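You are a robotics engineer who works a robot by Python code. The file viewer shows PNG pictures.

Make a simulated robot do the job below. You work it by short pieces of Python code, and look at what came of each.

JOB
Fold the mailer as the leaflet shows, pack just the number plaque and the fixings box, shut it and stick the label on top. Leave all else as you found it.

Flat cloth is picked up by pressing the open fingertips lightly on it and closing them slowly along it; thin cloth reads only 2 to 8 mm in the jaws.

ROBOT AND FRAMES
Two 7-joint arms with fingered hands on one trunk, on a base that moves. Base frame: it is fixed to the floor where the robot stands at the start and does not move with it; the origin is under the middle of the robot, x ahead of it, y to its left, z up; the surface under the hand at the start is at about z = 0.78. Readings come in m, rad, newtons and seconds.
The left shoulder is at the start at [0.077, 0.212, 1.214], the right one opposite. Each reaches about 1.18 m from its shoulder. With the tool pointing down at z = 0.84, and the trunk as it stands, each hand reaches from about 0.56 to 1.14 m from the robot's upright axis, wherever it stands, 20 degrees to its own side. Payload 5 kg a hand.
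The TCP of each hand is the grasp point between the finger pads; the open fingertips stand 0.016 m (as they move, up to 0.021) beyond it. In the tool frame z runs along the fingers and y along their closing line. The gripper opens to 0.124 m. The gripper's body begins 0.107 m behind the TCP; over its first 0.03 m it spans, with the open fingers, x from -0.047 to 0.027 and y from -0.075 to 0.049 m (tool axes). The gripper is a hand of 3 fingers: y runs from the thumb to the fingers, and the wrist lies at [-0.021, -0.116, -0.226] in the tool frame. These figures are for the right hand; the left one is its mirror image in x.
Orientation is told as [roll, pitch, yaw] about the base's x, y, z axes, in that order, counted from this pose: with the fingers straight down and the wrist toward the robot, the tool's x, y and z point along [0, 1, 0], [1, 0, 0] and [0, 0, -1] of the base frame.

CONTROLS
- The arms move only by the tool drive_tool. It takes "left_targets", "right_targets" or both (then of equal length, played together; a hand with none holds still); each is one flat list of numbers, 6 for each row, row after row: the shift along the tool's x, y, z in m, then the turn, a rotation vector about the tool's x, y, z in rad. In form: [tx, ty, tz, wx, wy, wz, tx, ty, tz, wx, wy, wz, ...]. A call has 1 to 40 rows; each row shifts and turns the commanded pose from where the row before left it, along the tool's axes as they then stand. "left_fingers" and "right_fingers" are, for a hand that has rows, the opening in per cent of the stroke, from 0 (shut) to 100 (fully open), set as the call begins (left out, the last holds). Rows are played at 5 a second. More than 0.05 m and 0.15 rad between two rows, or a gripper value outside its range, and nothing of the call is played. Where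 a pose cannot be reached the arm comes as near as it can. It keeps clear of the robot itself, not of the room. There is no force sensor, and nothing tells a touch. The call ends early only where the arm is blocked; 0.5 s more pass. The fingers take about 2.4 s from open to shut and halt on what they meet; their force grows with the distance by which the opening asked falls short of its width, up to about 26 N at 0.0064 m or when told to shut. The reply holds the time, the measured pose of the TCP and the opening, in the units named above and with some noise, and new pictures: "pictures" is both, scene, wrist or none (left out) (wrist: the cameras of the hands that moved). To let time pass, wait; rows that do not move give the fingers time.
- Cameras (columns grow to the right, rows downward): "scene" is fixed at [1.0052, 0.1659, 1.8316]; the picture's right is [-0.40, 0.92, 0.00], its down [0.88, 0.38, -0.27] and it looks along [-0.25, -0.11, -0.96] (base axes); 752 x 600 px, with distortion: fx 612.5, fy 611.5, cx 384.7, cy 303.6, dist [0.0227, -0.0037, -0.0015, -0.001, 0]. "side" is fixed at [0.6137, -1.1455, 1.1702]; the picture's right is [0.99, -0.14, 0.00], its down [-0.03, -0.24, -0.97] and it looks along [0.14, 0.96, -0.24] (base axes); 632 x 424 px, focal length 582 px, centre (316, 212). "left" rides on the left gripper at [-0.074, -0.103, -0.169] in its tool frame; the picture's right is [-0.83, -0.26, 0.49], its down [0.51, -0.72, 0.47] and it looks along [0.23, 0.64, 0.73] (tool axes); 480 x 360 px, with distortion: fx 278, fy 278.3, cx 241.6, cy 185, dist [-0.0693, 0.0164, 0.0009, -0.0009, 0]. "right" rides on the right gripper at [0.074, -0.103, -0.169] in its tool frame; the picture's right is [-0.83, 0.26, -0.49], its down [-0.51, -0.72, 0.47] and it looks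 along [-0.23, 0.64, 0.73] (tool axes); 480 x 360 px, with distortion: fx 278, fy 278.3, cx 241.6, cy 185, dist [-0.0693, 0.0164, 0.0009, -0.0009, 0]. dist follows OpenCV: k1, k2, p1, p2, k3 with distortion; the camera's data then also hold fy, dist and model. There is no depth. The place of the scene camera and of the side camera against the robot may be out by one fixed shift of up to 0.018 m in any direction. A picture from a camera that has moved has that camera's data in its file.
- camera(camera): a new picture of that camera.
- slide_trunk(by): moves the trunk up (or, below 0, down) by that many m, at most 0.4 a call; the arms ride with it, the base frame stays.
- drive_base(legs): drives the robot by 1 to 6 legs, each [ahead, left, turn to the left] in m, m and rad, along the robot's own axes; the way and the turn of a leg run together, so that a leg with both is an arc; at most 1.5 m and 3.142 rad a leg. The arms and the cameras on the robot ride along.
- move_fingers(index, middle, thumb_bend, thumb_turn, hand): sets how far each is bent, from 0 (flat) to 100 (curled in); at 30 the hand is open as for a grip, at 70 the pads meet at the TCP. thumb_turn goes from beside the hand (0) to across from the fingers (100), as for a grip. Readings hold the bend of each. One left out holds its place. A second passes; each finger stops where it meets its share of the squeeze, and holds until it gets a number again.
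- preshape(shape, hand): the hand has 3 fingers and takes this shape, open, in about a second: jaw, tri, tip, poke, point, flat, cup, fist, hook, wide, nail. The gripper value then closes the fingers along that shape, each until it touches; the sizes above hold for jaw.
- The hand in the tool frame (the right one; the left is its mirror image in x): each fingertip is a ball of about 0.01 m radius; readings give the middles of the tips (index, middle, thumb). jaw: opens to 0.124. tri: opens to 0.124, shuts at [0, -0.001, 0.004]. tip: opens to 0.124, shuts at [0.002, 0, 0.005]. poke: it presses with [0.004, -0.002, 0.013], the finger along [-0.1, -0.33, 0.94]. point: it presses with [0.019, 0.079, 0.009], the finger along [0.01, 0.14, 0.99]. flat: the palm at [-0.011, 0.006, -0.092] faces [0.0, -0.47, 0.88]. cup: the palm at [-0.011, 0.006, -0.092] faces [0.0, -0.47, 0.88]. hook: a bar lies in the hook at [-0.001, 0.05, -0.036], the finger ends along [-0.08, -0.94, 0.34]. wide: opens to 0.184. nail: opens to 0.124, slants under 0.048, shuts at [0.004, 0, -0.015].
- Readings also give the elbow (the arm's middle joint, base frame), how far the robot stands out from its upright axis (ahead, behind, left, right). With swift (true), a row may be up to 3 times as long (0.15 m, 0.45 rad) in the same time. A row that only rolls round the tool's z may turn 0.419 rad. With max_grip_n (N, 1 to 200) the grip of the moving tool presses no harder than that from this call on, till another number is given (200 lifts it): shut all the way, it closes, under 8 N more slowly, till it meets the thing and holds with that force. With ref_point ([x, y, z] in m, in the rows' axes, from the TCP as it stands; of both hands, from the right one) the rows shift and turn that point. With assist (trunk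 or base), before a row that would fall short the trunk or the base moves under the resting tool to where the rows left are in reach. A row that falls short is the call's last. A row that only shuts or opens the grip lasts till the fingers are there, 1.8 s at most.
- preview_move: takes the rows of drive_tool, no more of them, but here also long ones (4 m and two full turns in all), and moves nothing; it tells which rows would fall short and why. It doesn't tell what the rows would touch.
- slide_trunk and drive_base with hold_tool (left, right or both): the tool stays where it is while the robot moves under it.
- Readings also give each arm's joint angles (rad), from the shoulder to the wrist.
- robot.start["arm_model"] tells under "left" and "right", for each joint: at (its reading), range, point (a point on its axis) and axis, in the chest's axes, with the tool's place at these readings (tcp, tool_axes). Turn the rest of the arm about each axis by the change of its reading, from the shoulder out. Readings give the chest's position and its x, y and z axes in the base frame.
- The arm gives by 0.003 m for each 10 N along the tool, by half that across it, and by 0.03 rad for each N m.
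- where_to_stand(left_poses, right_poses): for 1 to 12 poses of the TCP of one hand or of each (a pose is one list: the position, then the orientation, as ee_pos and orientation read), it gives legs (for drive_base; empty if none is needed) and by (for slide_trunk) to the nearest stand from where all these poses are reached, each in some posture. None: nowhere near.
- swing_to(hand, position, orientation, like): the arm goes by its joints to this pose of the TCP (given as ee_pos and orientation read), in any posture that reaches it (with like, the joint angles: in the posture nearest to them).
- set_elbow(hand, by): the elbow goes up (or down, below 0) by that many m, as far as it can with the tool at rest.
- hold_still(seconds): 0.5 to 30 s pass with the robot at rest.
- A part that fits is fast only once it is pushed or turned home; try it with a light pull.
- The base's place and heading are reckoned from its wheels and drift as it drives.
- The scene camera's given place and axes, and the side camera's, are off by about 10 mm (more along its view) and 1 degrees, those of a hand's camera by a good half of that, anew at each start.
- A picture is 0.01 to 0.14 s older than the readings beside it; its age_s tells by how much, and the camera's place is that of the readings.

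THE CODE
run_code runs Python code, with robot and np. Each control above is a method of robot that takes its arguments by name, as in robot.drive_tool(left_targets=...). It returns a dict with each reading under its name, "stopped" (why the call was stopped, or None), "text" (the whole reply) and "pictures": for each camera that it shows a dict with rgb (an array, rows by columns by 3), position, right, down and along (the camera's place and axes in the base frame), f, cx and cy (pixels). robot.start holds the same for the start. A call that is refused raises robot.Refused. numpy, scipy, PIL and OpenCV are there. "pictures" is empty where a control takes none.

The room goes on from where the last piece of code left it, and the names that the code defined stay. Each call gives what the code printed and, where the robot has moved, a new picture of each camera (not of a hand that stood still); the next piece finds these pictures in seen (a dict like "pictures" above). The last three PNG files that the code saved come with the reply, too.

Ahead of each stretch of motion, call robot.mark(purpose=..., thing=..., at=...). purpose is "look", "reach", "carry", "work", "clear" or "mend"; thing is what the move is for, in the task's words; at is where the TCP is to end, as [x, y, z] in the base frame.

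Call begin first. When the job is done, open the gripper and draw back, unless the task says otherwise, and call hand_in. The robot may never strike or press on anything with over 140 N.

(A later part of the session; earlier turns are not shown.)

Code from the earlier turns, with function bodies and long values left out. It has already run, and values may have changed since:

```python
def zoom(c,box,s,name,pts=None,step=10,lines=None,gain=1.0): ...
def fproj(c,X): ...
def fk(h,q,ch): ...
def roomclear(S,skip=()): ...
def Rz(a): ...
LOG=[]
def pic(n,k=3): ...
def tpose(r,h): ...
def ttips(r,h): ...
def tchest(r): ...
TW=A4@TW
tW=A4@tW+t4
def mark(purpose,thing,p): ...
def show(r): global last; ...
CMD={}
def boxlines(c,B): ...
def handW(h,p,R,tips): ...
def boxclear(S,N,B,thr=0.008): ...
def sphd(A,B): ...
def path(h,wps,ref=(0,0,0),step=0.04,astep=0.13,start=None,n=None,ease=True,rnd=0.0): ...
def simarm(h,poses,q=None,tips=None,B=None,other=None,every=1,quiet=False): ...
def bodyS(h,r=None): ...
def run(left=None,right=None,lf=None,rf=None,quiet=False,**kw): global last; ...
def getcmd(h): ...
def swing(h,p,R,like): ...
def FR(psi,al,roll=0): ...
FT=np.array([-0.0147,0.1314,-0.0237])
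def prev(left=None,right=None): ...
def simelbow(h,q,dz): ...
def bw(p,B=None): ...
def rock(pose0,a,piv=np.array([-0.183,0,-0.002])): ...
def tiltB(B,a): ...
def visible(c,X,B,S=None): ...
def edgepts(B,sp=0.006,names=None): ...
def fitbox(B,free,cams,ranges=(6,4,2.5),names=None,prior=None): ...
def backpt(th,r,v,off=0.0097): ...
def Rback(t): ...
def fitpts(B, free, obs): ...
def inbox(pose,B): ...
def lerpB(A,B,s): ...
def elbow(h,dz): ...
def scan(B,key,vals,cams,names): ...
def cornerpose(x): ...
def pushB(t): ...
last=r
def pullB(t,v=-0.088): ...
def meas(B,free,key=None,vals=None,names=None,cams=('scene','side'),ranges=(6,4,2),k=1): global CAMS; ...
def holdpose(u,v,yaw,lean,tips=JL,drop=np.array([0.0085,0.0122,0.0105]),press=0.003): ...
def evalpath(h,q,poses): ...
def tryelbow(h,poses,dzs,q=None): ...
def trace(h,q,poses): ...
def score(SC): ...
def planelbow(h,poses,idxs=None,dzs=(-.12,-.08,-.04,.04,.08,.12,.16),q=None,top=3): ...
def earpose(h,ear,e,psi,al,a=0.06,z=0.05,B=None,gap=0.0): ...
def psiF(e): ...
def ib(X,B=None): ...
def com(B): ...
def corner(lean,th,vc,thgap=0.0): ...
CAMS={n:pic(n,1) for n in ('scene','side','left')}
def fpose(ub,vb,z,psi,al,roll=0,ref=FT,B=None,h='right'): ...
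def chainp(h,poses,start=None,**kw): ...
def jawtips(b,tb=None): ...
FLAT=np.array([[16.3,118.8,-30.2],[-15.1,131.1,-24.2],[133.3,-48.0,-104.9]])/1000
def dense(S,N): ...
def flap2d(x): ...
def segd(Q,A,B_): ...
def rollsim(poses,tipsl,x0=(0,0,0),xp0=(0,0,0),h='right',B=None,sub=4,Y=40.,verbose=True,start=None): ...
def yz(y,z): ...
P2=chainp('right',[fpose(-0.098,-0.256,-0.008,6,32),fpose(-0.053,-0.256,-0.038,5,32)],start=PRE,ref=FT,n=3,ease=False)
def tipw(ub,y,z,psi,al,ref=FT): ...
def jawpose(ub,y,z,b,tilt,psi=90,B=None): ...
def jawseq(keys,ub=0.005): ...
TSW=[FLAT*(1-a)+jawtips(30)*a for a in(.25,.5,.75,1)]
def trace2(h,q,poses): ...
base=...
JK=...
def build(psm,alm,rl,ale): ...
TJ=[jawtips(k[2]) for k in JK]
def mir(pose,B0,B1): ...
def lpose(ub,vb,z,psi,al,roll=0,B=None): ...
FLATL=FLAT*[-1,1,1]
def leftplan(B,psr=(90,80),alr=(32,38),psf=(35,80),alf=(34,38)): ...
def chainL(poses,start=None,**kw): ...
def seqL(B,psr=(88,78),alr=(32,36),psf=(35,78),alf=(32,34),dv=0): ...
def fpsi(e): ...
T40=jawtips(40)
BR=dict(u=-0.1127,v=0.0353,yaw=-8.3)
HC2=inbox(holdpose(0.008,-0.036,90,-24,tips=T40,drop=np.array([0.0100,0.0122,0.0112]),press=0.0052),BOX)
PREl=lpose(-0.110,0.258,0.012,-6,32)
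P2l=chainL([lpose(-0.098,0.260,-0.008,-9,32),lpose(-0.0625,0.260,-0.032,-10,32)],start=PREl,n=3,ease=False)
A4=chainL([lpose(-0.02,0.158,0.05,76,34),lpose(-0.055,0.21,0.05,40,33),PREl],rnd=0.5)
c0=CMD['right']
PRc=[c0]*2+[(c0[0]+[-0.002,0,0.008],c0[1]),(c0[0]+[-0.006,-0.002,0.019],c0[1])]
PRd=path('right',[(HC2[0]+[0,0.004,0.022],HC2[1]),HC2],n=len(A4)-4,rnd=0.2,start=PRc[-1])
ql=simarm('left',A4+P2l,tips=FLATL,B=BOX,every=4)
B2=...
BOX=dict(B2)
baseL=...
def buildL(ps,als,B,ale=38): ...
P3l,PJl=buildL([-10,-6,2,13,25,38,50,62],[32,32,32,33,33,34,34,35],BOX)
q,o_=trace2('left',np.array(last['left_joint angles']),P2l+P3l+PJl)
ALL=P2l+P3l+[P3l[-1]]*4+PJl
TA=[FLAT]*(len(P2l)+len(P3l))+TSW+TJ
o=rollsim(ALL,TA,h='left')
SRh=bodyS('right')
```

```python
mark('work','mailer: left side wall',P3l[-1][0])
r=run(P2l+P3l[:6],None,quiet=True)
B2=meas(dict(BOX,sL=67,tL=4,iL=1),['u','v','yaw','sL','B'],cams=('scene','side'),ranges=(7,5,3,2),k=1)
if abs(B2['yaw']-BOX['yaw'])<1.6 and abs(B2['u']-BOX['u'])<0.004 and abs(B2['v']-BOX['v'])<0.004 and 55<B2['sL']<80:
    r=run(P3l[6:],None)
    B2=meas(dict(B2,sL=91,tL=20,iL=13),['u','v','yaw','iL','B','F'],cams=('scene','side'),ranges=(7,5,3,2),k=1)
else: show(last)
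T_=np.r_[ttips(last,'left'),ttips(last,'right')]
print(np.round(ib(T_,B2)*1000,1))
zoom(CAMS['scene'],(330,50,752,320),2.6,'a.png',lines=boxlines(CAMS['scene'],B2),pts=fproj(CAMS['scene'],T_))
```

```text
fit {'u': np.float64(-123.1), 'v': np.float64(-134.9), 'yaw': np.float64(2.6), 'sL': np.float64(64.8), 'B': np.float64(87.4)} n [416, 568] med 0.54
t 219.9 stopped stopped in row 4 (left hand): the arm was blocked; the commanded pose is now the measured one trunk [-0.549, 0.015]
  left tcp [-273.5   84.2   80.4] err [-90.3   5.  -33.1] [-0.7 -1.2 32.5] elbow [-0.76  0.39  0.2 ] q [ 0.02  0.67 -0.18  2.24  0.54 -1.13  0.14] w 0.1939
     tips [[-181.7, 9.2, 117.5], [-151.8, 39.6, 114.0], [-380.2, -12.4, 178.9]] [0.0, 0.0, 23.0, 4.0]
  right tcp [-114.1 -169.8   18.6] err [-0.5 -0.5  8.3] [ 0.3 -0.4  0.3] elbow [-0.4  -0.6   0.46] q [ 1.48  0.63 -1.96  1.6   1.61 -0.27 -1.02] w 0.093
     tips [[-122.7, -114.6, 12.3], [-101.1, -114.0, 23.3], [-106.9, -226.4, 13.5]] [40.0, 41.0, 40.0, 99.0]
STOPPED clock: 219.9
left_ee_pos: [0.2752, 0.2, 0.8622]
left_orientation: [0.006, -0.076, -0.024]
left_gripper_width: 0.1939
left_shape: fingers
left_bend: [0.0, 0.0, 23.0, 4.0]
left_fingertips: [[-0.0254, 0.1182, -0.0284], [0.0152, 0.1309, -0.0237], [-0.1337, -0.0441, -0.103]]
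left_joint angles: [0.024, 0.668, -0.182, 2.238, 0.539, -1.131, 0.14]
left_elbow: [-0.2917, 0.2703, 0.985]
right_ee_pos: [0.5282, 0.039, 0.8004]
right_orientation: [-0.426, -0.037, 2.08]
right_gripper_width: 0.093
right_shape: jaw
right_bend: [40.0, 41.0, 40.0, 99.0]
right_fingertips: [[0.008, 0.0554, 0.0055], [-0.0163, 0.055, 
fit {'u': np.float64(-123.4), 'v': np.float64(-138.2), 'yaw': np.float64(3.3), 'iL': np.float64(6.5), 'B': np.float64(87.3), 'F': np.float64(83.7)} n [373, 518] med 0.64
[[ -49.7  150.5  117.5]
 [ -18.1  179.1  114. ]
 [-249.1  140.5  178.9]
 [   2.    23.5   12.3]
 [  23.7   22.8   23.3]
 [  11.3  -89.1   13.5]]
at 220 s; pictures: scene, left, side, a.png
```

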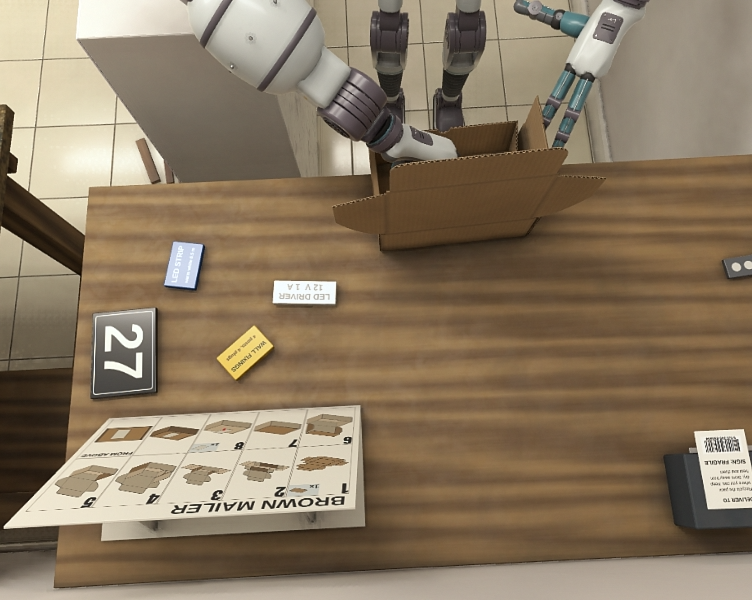

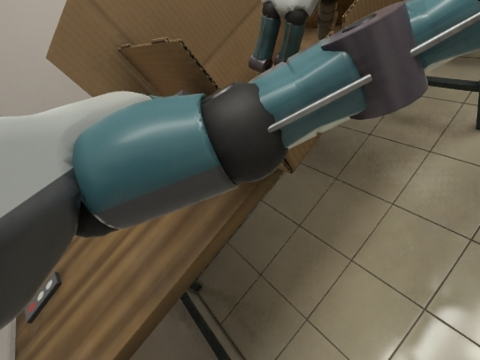

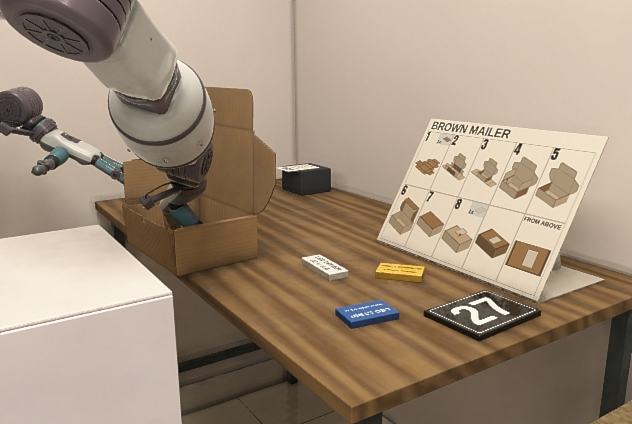

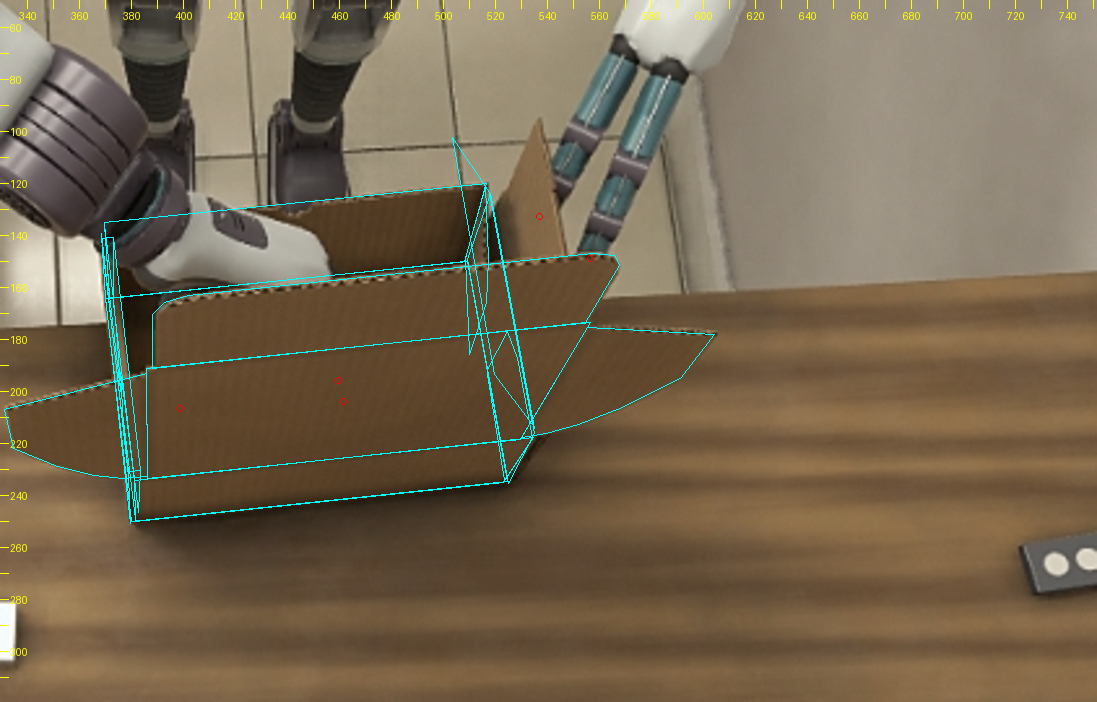

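```python
for r_ in LOG[-3:]:
    print(r_['clock'],np.round(TW@r_['left_elbow']+tW,3),r_['left_joint angles'],r_['left_fingertips'][:2],np.round(tpose(r_,'left')[0]*1000), np.round(tpose(r_,'right')[0]*1000,1),r_['robot x, y, heading'],r_['stands out'])
print(last['text'][-700:])
CMD['left']=getcmd('left');print(CMD['left'][0],tpose(last,'left')[0])
B2=meas(dict(B2,sL=85,tL=8,iL=4),['u','v','yaw','sL','iL','B','F'],cams=('scene','side'),ranges=(7,5,3,2),k=2)
T_=np.r_[ttips(last,'left'),ttips(last,'right')]
zoom(CAMS['scene'],(450,70,650,270),5,'a.png',lines=boxlines(CAMS['scene'],B2),pts=fproj(CAMS['scene'],T_))
c=pic('left',2);zoom(c,(30,0,330,180),3.3,'b.png',gain=1.6)
c=pic('right',2);zoom(c,(130,0,430,240),3.3,'c.png',gain=1.6)
```

```text
213.7 [-0.952  0.129  0.151] [-0.335, 0.031, -0.016, 2.25, -0.175, -1.005, 0.286] [[-0.016, 0.1196, -0.0296], [0.0152, 0.1309, -0.0237]] [-371.   85.  -25.] [-113.5 -168.1   17.4] [-0.0927, -0.1971, 0.38] [0.691, 0.261, 0.306, 0.558]
216.8 [-0.814  0.33   0.168] [-0.101, 0.501, -0.152, 2.281, 0.229, -1.162, 0.325] [[-0.0131, 0.1177, -0.0288], [0.0152, 0.1309, -0.0237]] [-303.   82.   50.] [-114.  -169.4   18.9] [-0.0926, -0.1971, 0.38] [0.691, 0.26, 0.523, 0.559]
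219.9 [-0.755  0.391  0.203] [0.024, 0.668, -0.182, 2.238, 0.539, -1.131, 0.14] [[-0.0254, 0.1182, -0.0284], [0.0152, 0.1309, -0.0237]] [-274.   84.   80.] [-114.1 -169.8   18.6] [-0.0926, -0.1971, 0.38] [0.692, 0.26, 0.595, 0.56]
_width: 0.093
right_shape: jaw
right_bend: [40.0, 41.0, 40.0, 99.0]
right_fingertips: [[0.008, 0.0554, 0.0055], [-0.0163, 0.055, 0.0044], [-0.0019, -0.0571, 0.0041]]
right_joint angles: [1.475, 0.63, -1.958, 1.602, 1.613, -0.271, -1.016]
right_elbow: [0.4545, -0.4741, 1.2437]
left joints allow a turn about the tool's z of: [3.84, -1.396]
trunk travel left (down, up): [-0.549, 0.015]
robot x, y, heading: [-0.0926, -0.1971, 0.38]
stands out: [0.692, 0.26, 0.595, 0.56]
chest position: [-0.0961, -0.1947, 1.3698]
chest axes: [[0.9124, 0.3674, -0.1803], [-0.3734, 0.9277, 0.0008], [0.1675, 0.0666, 0.9836]]
stopped in row 4 (left hand): the arm was blocked; the commanded pose is now the measured one
[-0.276  0.086  0.081] [-0.274  0.084  0.08 ]
fit {'u': np.float64(-123.7), 'v': np.float64(-138.1), 'yaw': np.float64(3.3), 'sL': np.float64(84.4), 'iL': np.float64(-3.6), 'B': np.float64(87.2), 'F': np.float64(84.1)} n [418, 534] med 0.61
at 220 s; pictures: scene, side, a.png, b.png, c.png
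```

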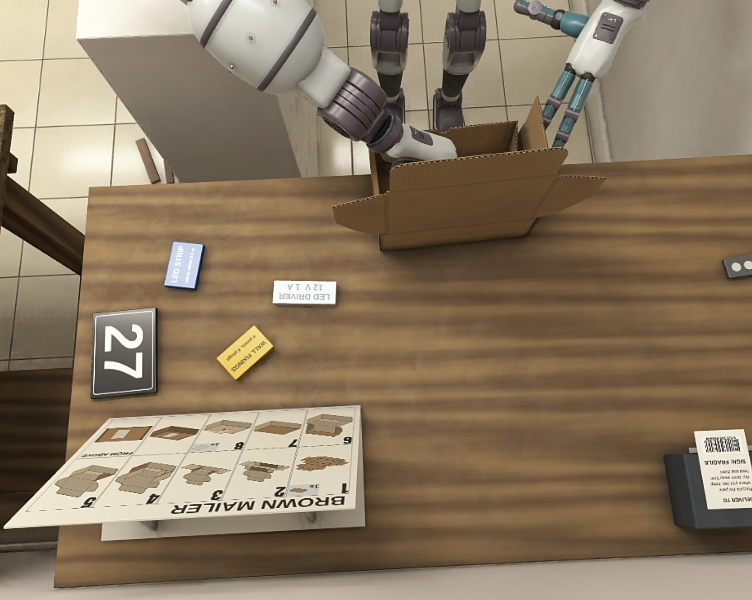

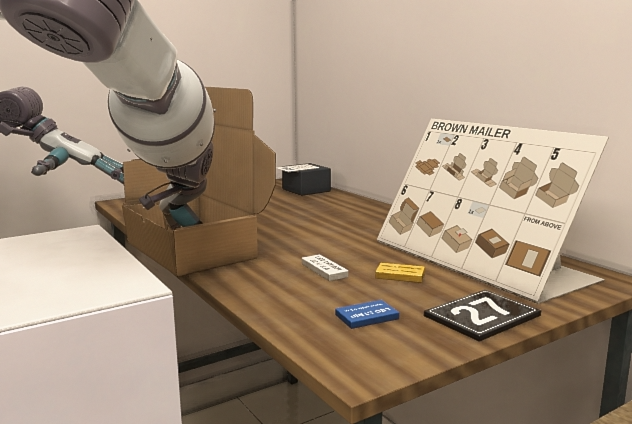

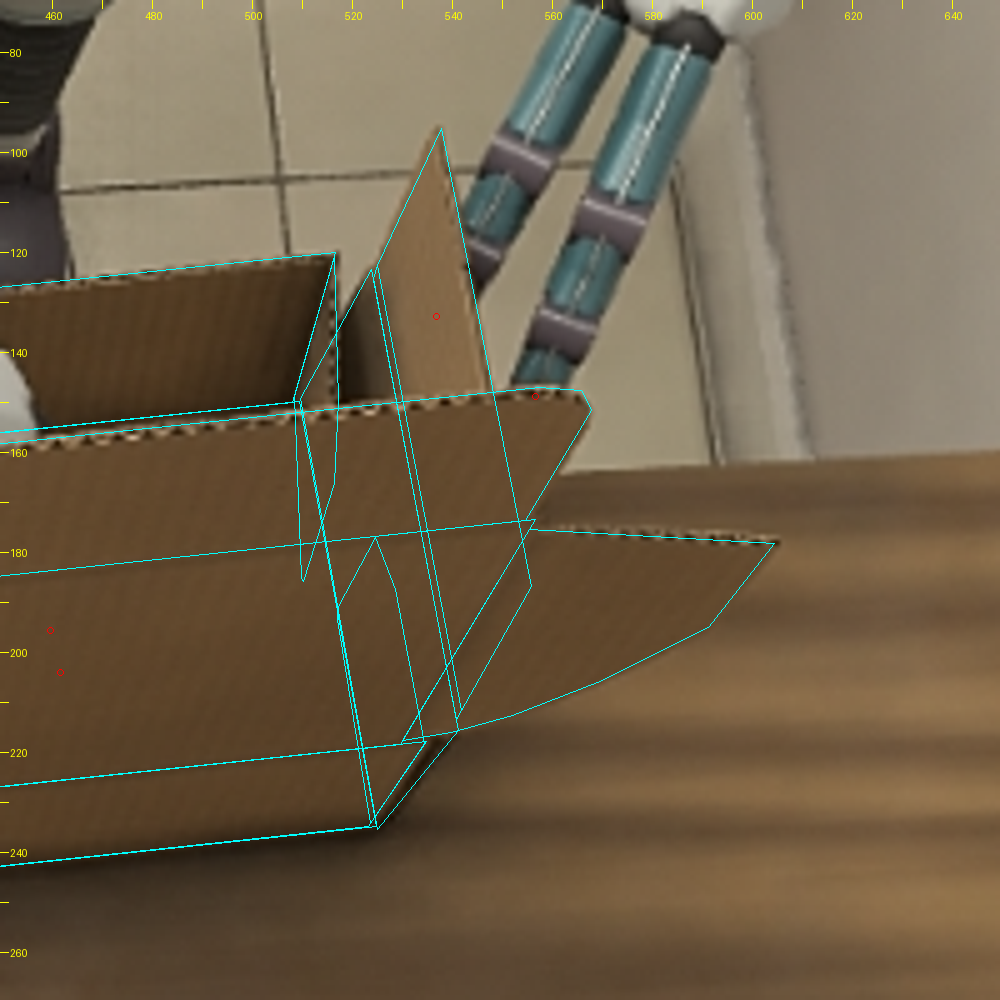

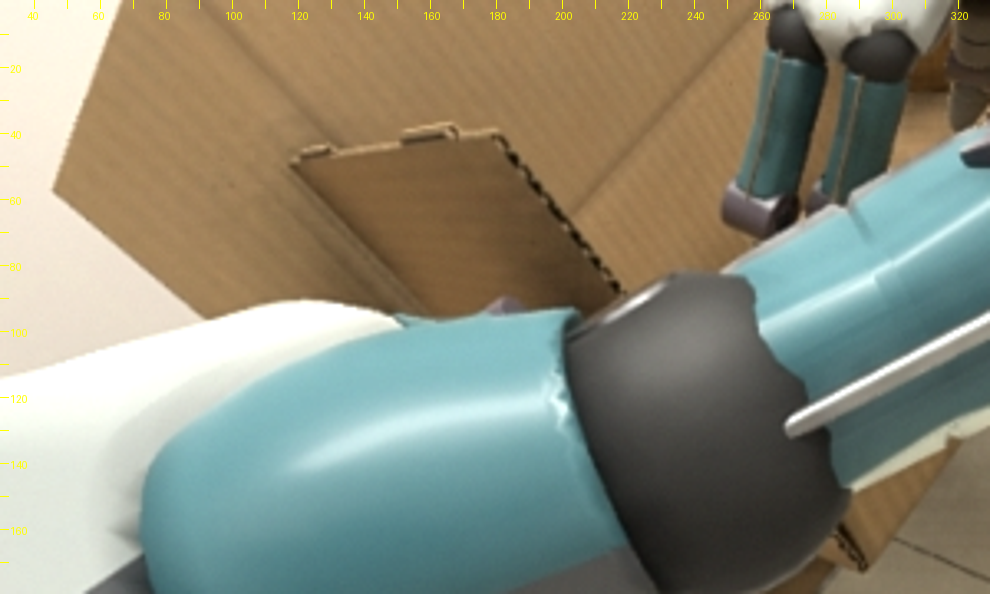

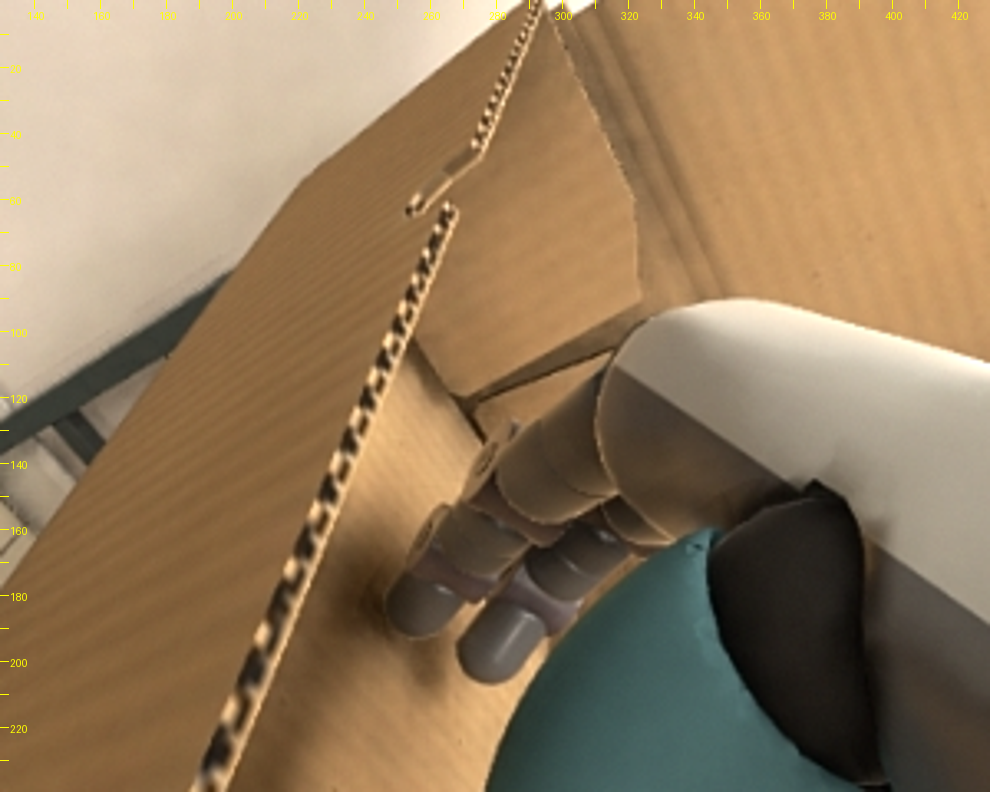

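```python
BOX=dict(B2,tL=4.,iL=0.)
ch=tchest(last)
def restL(B):
    WL=[lpose(b[0],-yz(*b[1:])[0],b[2]/1000,a,c,B=B) for b,a,c in zip(baseL[5:],[38,50,62],[34,34,35])]
    return chainL(WL,rnd=0.5,step=0.025)
P3r=restL(BOX);_,PJl=buildL([-10,-6,2,13,25,38,50,62],[32,32,32,33,33,34,34,35],BOX)
for dz in(-0.03,-0.04,-0.05,-0.06):
    q=simelbow('left',np.array(last['left_joint angles']),dz);el=fk('left',q,ch)[2][3]
    q1,s1=evalpath('left',q,P3r);q2,s2=evalpath('left',q1,PJl);_,o_=trace2('left',q,P3r+PJl)
    print(dz,np.round(el,2),np.round(q,2),s1,'|',s2,round(o_[:,3].max(),2))
```

```text
-0.03 [-0.77  0.34  0.17] [ 0.    0.54 -0.1   2.24  0.53 -1.2   0.01] clear 11 lim 0.29 err 0 j6 1.20 dq 0.12 el [-0.62  0.39  0.22] | clear 21 lim 0.55 err 0 j6 1.31 dq 0.09 el [-0.51  0.31  0.22] 1.46
-0.04 [-0.77  0.33  0.16] [-0.    0.5  -0.07  2.24  0.53 -1.22 -0.03] clear 24 lim 0.29 err 0 j6 1.22 dq 0.12 el [-0.62  0.37  0.21] | clear 32 lim 0.52 err 0 j6 1.34 dq 0.09 el [-0.52  0.3   0.22] 1.48
-0.05 [-0.78  0.3   0.15] [-0.    0.44 -0.04  2.24  0.53 -1.25 -0.08] clear 42 lim 0.29 err 0 j6 1.26 dq 0.12 el [-0.62  0.36  0.2 ] | clear 48 lim 0.49 err 0 j6 1.38 dq 0.09 el [-0.52  0.29  0.21] 1.52
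-0.06 [-0.78  0.28  0.14] [-0.01  0.4  -0.01  2.24  0.52 -1.28 -0.13] clear 59 lim 0.29 err 0 j6 1.29 dq 0.11 el [-0.63  0.34  0.19] | clear 63 lim 0.46 err 0 j6 1.42 dq 0.09 el [-0.52  0.28  0.2 ] 1.55
at 220 s; pictures: none, as the robot has not moved
```

```python
mark('mend','left elbow away from the room wall',CMD['left'][0])
elbow('left',-0.065)
P3r=restL(BOX)
q1,s1=evalpath('left',np.array(last['left_joint angles']),P3r);print(s1)
el=TW@last['left_elbow']+tW
if el[1]<0.31 and prev(P3r,None):
    mark('work','mailer: left side wall',P3r[-1][0])
    r=run(P3r,None)
    B2=meas(dict(BOX,sL=91,tL=20,iL=13),['u','v','yaw','iL','B','F'],cams=('scene','side'),ranges=(7,5,3,2),k=1)
    T_=np.r_[ttips(last,'left'),ttips(last,'right')]
    print(np.round(ib(T_,B2)*1000,1))
    zoom(CAMS['scene'],(330,50,752,320),2.6,'a.png',lines=boxlines(CAMS['scene'],B2),pts=fproj(CAMS['scene'],T_))
```

```text
t 221.3 stopped None trunk [-0.549, 0.015]
  left tcp [-273.2   84.5   80. ] err [ 2.5 -1.1 -0.6] [ 0.  -0.2  0. ] elbow [-0.78  0.28  0.14] q [-0.    0.39 -0.01  2.24  0.52 -1.28 -0.14] w 0.1989
     tips [[-176.3, 16.0, 122.2], [-151.8, 39.6, 114.2], [-380.6, -11.6, 178.3]] [0.0, 0.0, 24.0, 4.0]
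  right tcp [-113.9 -168.6   18.1] err [-0.3  0.8  7.8] [ 0.1 -0.3  0.2] elbow [-0.4  -0.6   0.46] q [ 1.48  0.63 -1.96  1.6   1.6  -0.27 -1.  ] w 0.0957
     tips [[-122.5, -113.4, 11.7], [-101.1, -111.7, 22.1], [-109.0, -226.3, 12.9]] [40.0, 40.0, 38.0, 99.0]
cmd moved [2.085 3.481 0.186]
clear 60 lim 0.29 err 0 j6 1.29 dq 0.11 el [-0.63  0.34  0.19]
['every row is in reach']
t 223.4 stopped None trunk [-0.549, 0.015]
  left tcp [-186.8   71.7  113.7] err [-0.6 -3.5  0.2] [-0.1 -0.   0.1] elbow [-0.63  0.34  0.19] q [ 0.35  0.55 -0.15  1.95  1.01 -1.39 -0.57] w 0.1988
     tips [[-140.8, -37.6, 151.0], [-105.8, -32.8, 147.0], [-326.7, 44.2, 214.1]] [0.0, 0.0, 24.0, 4.0]
  right tcp [-113.5 -168.9   18.1] err [0.  0.5 7.8] [ 0.1 -0.3  0.2] elbow [-0.4  -0.6   0.46] q [ 1.48  0.63 -1.96  1.6   1.61 -0.27 -1.01] w 0.0922
     tips [[-123.4, -113.5, 10.5], [-100.8, -111.9, 22.1], [-109.4, -225.9, 12.8]] [40.0, 40.0, 41.0, 99.0]
fit {'u': np.float64(-125.6), 'v': np.float64(-140.2), 'yaw': np.float64(4.3), 'iL': np.float64(14.8), 'B': np.float64(87.3), 'F': np.float64(86.9)} n [350, 541] med 0.74
[[  -7.6  103.5  151. ]
 [  27.7  105.7  147. ]
 [-186.9  198.8  214.1]
 [   4.2   26.5   10.5]
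 [  26.8   26.4   22.1]
 [   9.7  -86.6   12.8]]
at 223 s; pictures: scene, left, side, a.png
```

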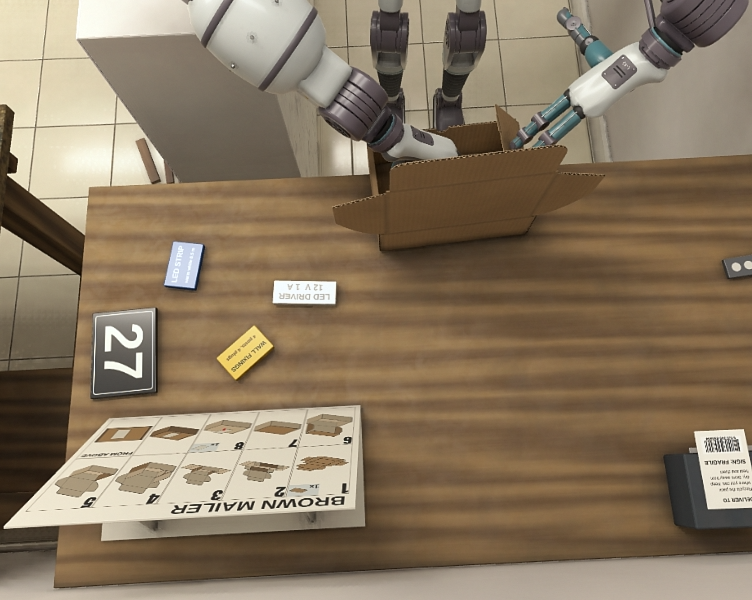

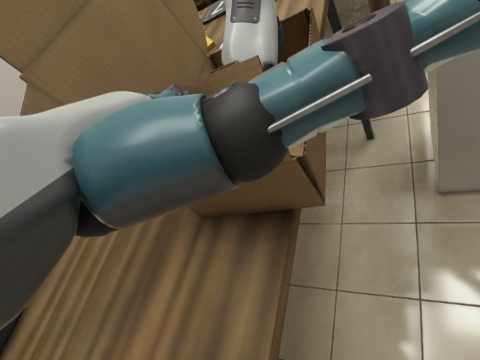

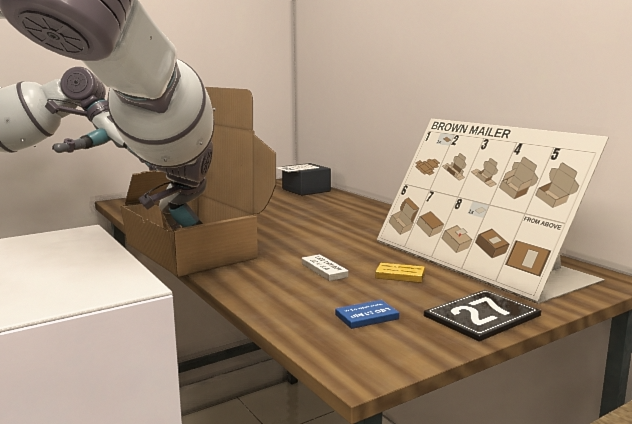

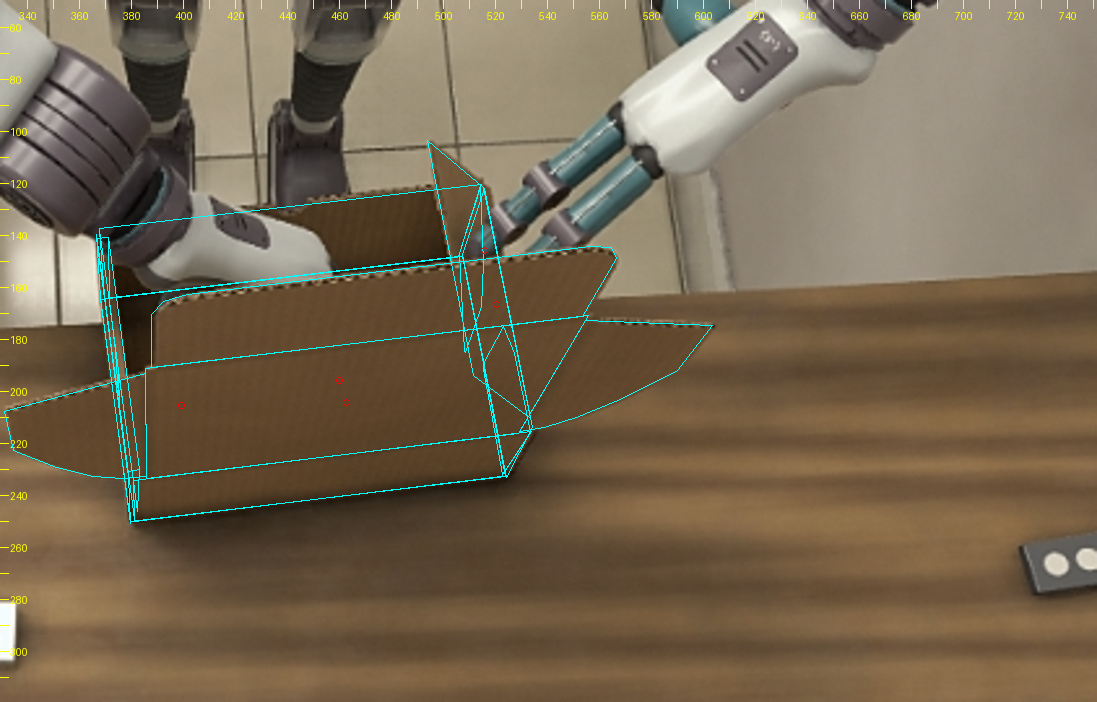

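```python
CMD['left']=getcmd('left');print(np.round((tpose(last,'left')[0]-CMD['left'][0])*1000,1))
BOX=dict(BOX,u=-0.1248,v=-0.1395,yaw=3.9)
JK=[(-10,122,30),(8,130,30),(26,131,30),(42,124,30),(53,112,33),(58,97,37),(59,83,41),(57,71,45),(53,60,49),(47,51,53),(40,44,57),(33,40,61),(26,38,65),(19,37,68),(17,37,69)]
_,PJl=buildL([-10,-6,2,13,25,38,50,62],[32,32,32,33,33,34,34,35],BOX)
mark('work','mailer: left inner flap, roll over and lock',PJl[-1][0])
show(robot.preshape(shape='jaw',hand='left'))
PJa=path('left',[PJl[0]],n=2,ease=False)+PJl[1:4]
q1,s1=evalpath('left',np.array(last['left_joint angles']),PJa);print(s1)
r=run(PJa,None,lf=100,rf=52)
B2=meas(dict(BOX,sL=91,tL=30,iL=26),['u','v','yaw','iL','B','F'],cams=('scene','side'),ranges=(7,5,3,2),k=2)
T_=np.r_[ttips(last,'left'),ttips(last,'right')]
print(np.round(ib(T_,B2)*1000,1))
zoom(CAMS['scene'],(330,50,752,320),2.6,'a.png',lines=boxlines(CAMS['scene'],B2),pts=fproj(CAMS['scene'],T_))
zoom(CAMS['side'],(60,110,330,300),3.7,'b.png',lines=boxlines(CAMS['side'],B2))
```

```text
[ 0.9 -0.3  0.7]
t 224.3 stopped None trunk [-0.549, 0.015]
  left tcp [-187.1   71.3  113.4] err [ 0.7 -0.6  0.4] [-0.   0.1 -0.2] elbow [-0.63  0.34  0.19] q [ 0.35  0.55 -0.15  1.95  1.01 -1.39 -0.57] w 0.1211
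     tips [[-159.6, 11.1, 110.6], [-137.5, 19.3, 112.1], [-228.1, 131.8, 107.9]] [34.0, 31.0, 30.0, 96.0]
  right tcp [-113.8 -169.1   18.2] err [-0.2  0.3  7.9] [-0.1 -0.4  0.2] elbow [-0.4  -0.6   0.46] q [ 1.48  0.63 -1.96  1.6   1.6  -0.27 -1.  ] w 0.0932
     tips [[-123.5, -113.7, 10.4], [-101.0, -112.2, 22.1], [-108.4, -225.3, 12.8]] [40.0, 40.0, 40.0, 99.0]
clear 64 lim 0.48 err 0 j6 1.40 dq 0.08 el [-0.53  0.31  0.21]
t 225.8 stopped None trunk [-0.549, 0.015]
  left tcp [-144.8   20.8  128.9] err [ 1.5 -0.1  2.6] [-0.2  0.1 -0.4] elbow [-0.53  0.31  0.21] q [ 0.6   0.51 -0.33  1.74  1.18 -1.53 -0.86] w 0.1161
     tips [[-142.0, -49.7, 127.0], [-117.2, -48.3, 125.7], [-155.6, 92.2, 125.1]] [31.0, 30.0, 34.0, 97.0]
  right tcp [-115.1 -169.6   19.5] err [-1.5 -0.2  9.2] [ 0.7 -0.3  0.2] elbow [-0.4  -0.6   0.46] q [ 1.47  0.63 -1.95  1.6   1.63 -0.27 -1.03] w 0.0602
     tips [[-122.8, -124.4, 13.6], [-100.3, -128.3, 23.0], [-111.1, -210.1, 15.8]] [47.0, 50.0, 57.0, 100.0]
fit {'u': np.float64(-124.2), 'v': np.float64(-167.4), 'yaw': np.float64(5.5), 'iL': np.float64(10.2), 'B': np.float64(87.3), 'F': np.float64(86.9)} n [346, 545] med 0.68
[[ -6.4 118.8 127. ]
 [ 18.4 117.8 125.7]
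 [ -6.4 261.4 125.1]
 [  5.5  42.7  13.6]
 [ 27.5  36.6  23. ]
 [  9.  -43.7  15.8]]
at 227 s; pictures: scene, right, left, side, a.png, b.png
```

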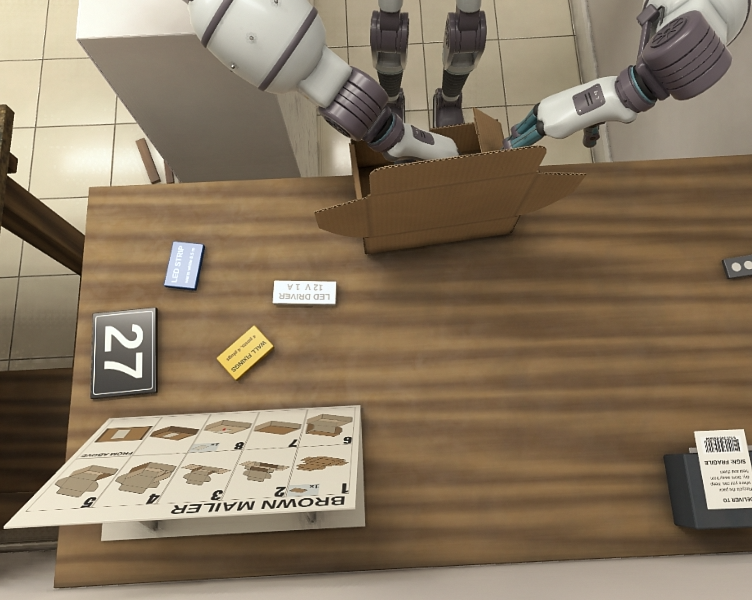

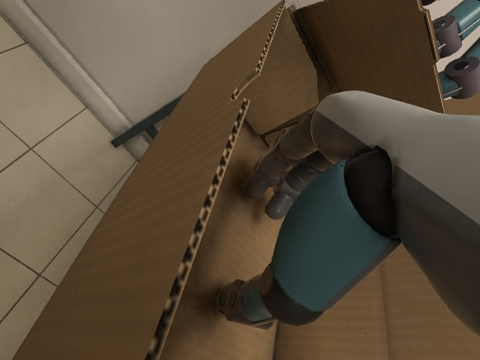

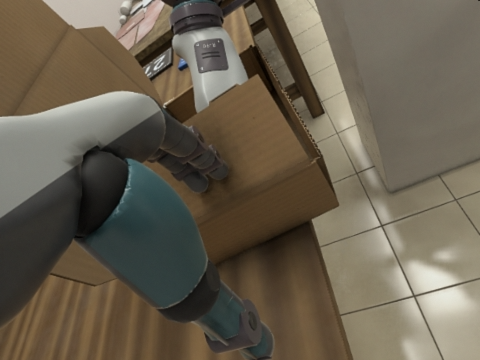

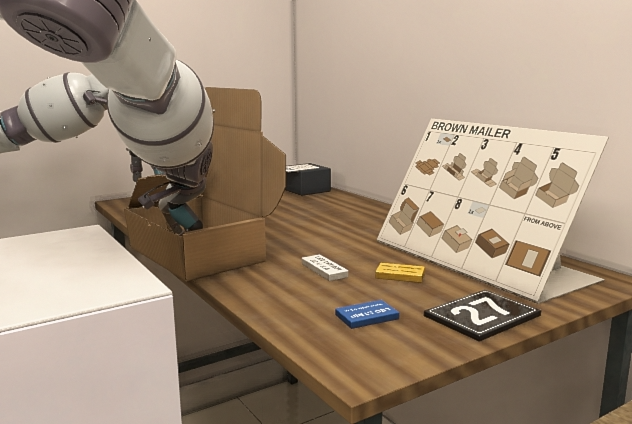

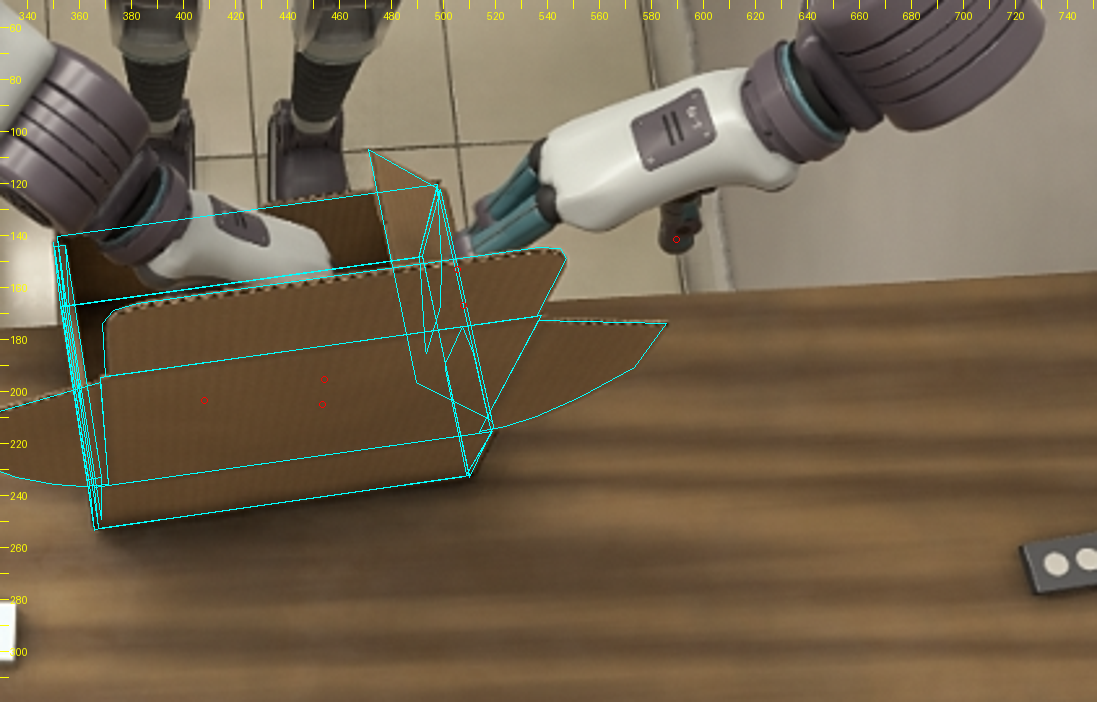

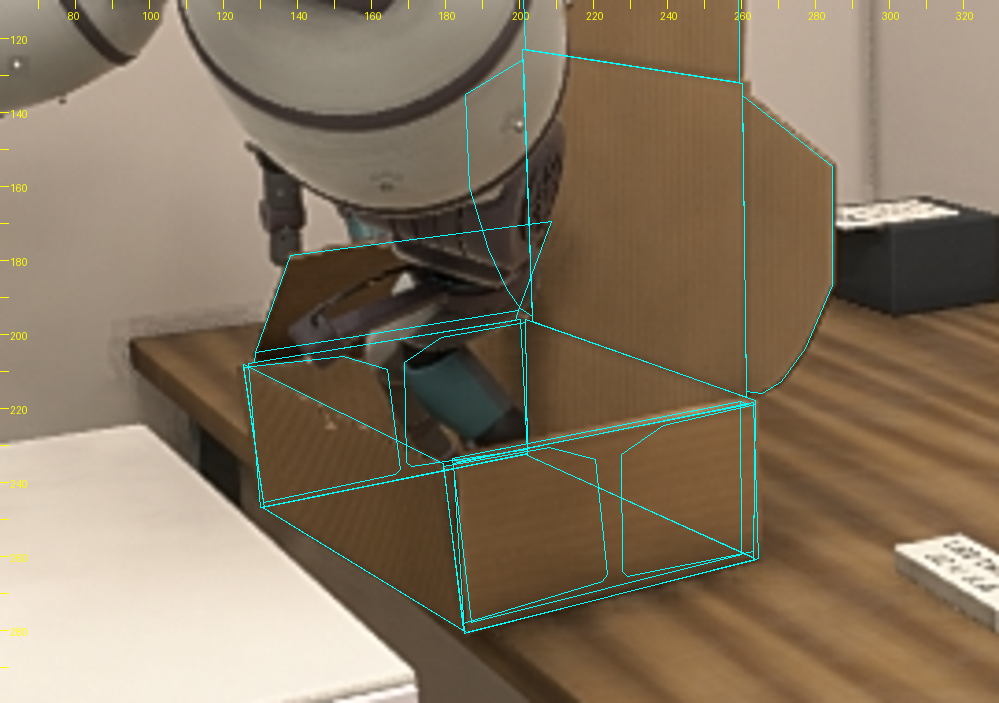

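```python
BOX=dict(B2,F=85.)
def ljaw(y,z,b,psi=90,al=38,ub=0.0,B=None):
    B=BOX if B is None else B;T=jawtips(b)*[-1,1,1];R=Rz(B['yaw'])@FR(-psi,al)
    return bw([ub,-yz(y,z)[0],z/1000],B)-R@((T[0]+T[1])/2),R
PLb=path('left',[ljaw(-30,130,30,87,37),ljaw(-86,130,30,88,37)],n=5,rnd=0.3)
T50=jawtips(49)
Rr=Rz(BOX['yaw'])@FR(90,38)
c0=CMD['right']
PRp=path('right',[(c0[0]+[-0.008,0,0.045],None),(bw([0.0,-0.05,0.112]),Rz(BOX['yaw'])@FR(90,38,-8)),(bw([0.0,-0.1295,0.112]),Rr),(bw([0.0,-0.1295,0.05]),Rr)],rnd=0.4,step=0.035)
Brel=dict(BOX,sL=60,tL=8,iL=6)
print(evalpath('left',np.array(last['left_joint angles']),PLb)[1])
q=simarm('right',PRp,tips=T50,B=Brel)
print(np.round(q,2))
prev(PLb,[c0]*4+PRp)
```

```text
clear 35 lim 0.44 err 0 j6 1.53 dq 0.04 el [-0.56  0.36  0.23]
 0 e0 el[-0.4  -0.6   0.47] lim0.59 arm 119 cab hand 13 table {}
 1 e0 el[-0.4  -0.62  0.49] lim0.60 arm 141 cab hand 44 table {}
 2 e0 el[-0.4  -0.62  0.5 ] lim0.63 arm 172 cab hand 67 table {}
 3 e0 el[-0.4  -0.62  0.51] lim0.69 arm 197 cab hand 89 table {}
 4 e0 el[-0.4  -0.62  0.51] lim0.71 arm 209 cab hand 99 table {}
 5 e0 el[-0.41 -0.63  0.51] lim0.71 arm 210 cab hand 99 table {}
 6 e0 el[-0.41 -0.64  0.51] lim0.68 arm 203 cab hand 88 table {}
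 7 e0 el[-0.41 -0.63  0.49] lim0.68 arm 181 cab hand 54 table {}
 8 e0 el[-0.41 -0.62  0.48] lim0.68 arm 170 cab hand 37 table {}
[ 1.49  0.68 -1.84  1.35  2.19 -0.87 -1.42]
['every row is in reach']
at 229 s; pictures: scene, right, left, side
```

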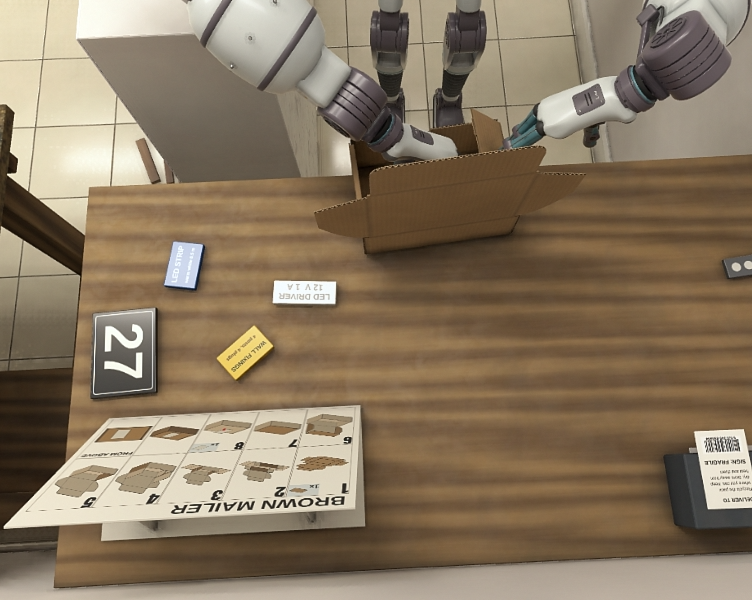

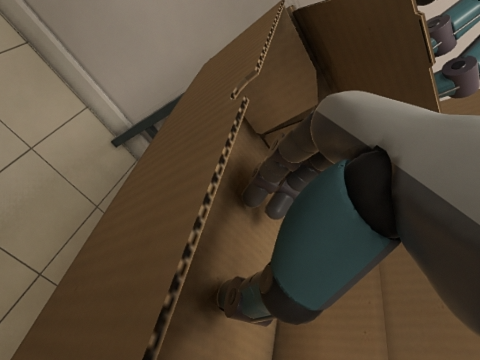

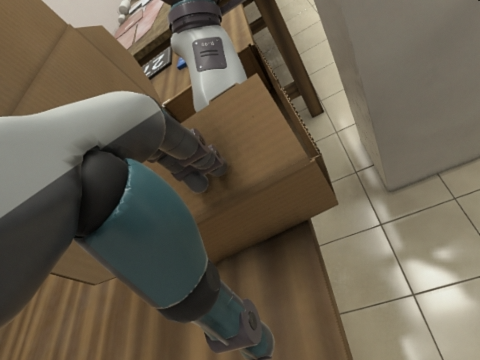

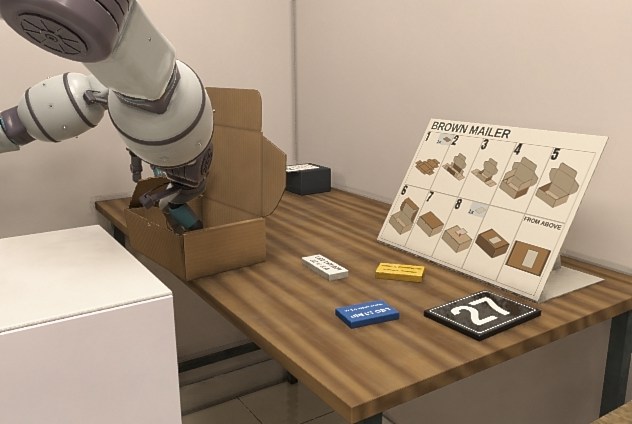

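```python
PLb=path('left',[ljaw(-30,130,30,87,37),ljaw(-82,130,30,88,37)],n=5,rnd=0.3)
mark('mend','mailer: new hold on the right wall',PRp[-1][0])
r=run(PLb,[c0]*4+PRp[:7])
B2=meas(dict(BOX,sL=60,tL=8,iL=6),['u','v','yaw','sL','iL','B','F'],key='sL',vals=np.arange(45,90,2.),names=['sL','iL'],cams=('scene','side'),ranges=(7,5,3,2),k=2)
T_=np.r_[ttips(last,'left'),ttips(last,'right')]
print(np.round(ib(T_,B2)*1000,1))
zoom(CAMS['scene'],(300,50,722,320),2.6,'a.png',lines=boxlines(CAMS['scene'],B2),pts=fproj(CAMS['scene'],T_))
```

```text
t 232.3 stopped None trunk [-0.549, 0.015]
  left tcp [-158.   115.9  131.9] err [-0.5 -0.8 -1. ] [-0.1 -0.1  0.1] elbow [-0.56  0.36  0.23] q [ 0.54  0.63 -0.22  1.73  1.29 -1.57 -0.98] w 0.1165
     tips [[-158.1, 44.8, 129.1], [-132.3, 46.1, 128.1], [-167.0, 187.6, 128.7]] [30.0, 30.0, 34.0, 97.0]
  right tcp [-111.2 -294.   109. ] err [0.6 1.5 7.7] [ 0.2 -0.3  0.4] elbow [-0.42 -0.64  0.5 ] q [ 1.55  0.73 -1.8   1.43  2.15 -0.92 -1.34] w 0.0646
     tips [[-123.5, -253.4, 104.2], [-99.5, -250.2, 103.7], [-106.4, -336.1, 105.2]] [49.0, 49.0, 49.0, 100.0]
sL best 67.0 13.7 median 8.0
fit {'u': np.float64(-123.5), 'v': np.float64(-169.1), 'yaw': np.float64(5.6), 'sL': np.float64(66.8), 'iL': np.float64(3.2), 'B': np.float64(87.5), 'F': np.float64(83.9)} n [403, 513] med 0.51
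[[ -13.4  216.2  129.1]
 [  12.4  215.   128.1]
 [  -8.2  359.2  128.7]
 [  -8.3  -83.9  104.2]
 [  15.9  -83.1  103.7]
 [   0.7 -167.9  105.2]]
at 233 s; pictures: scene, right, left, side, a.png
```

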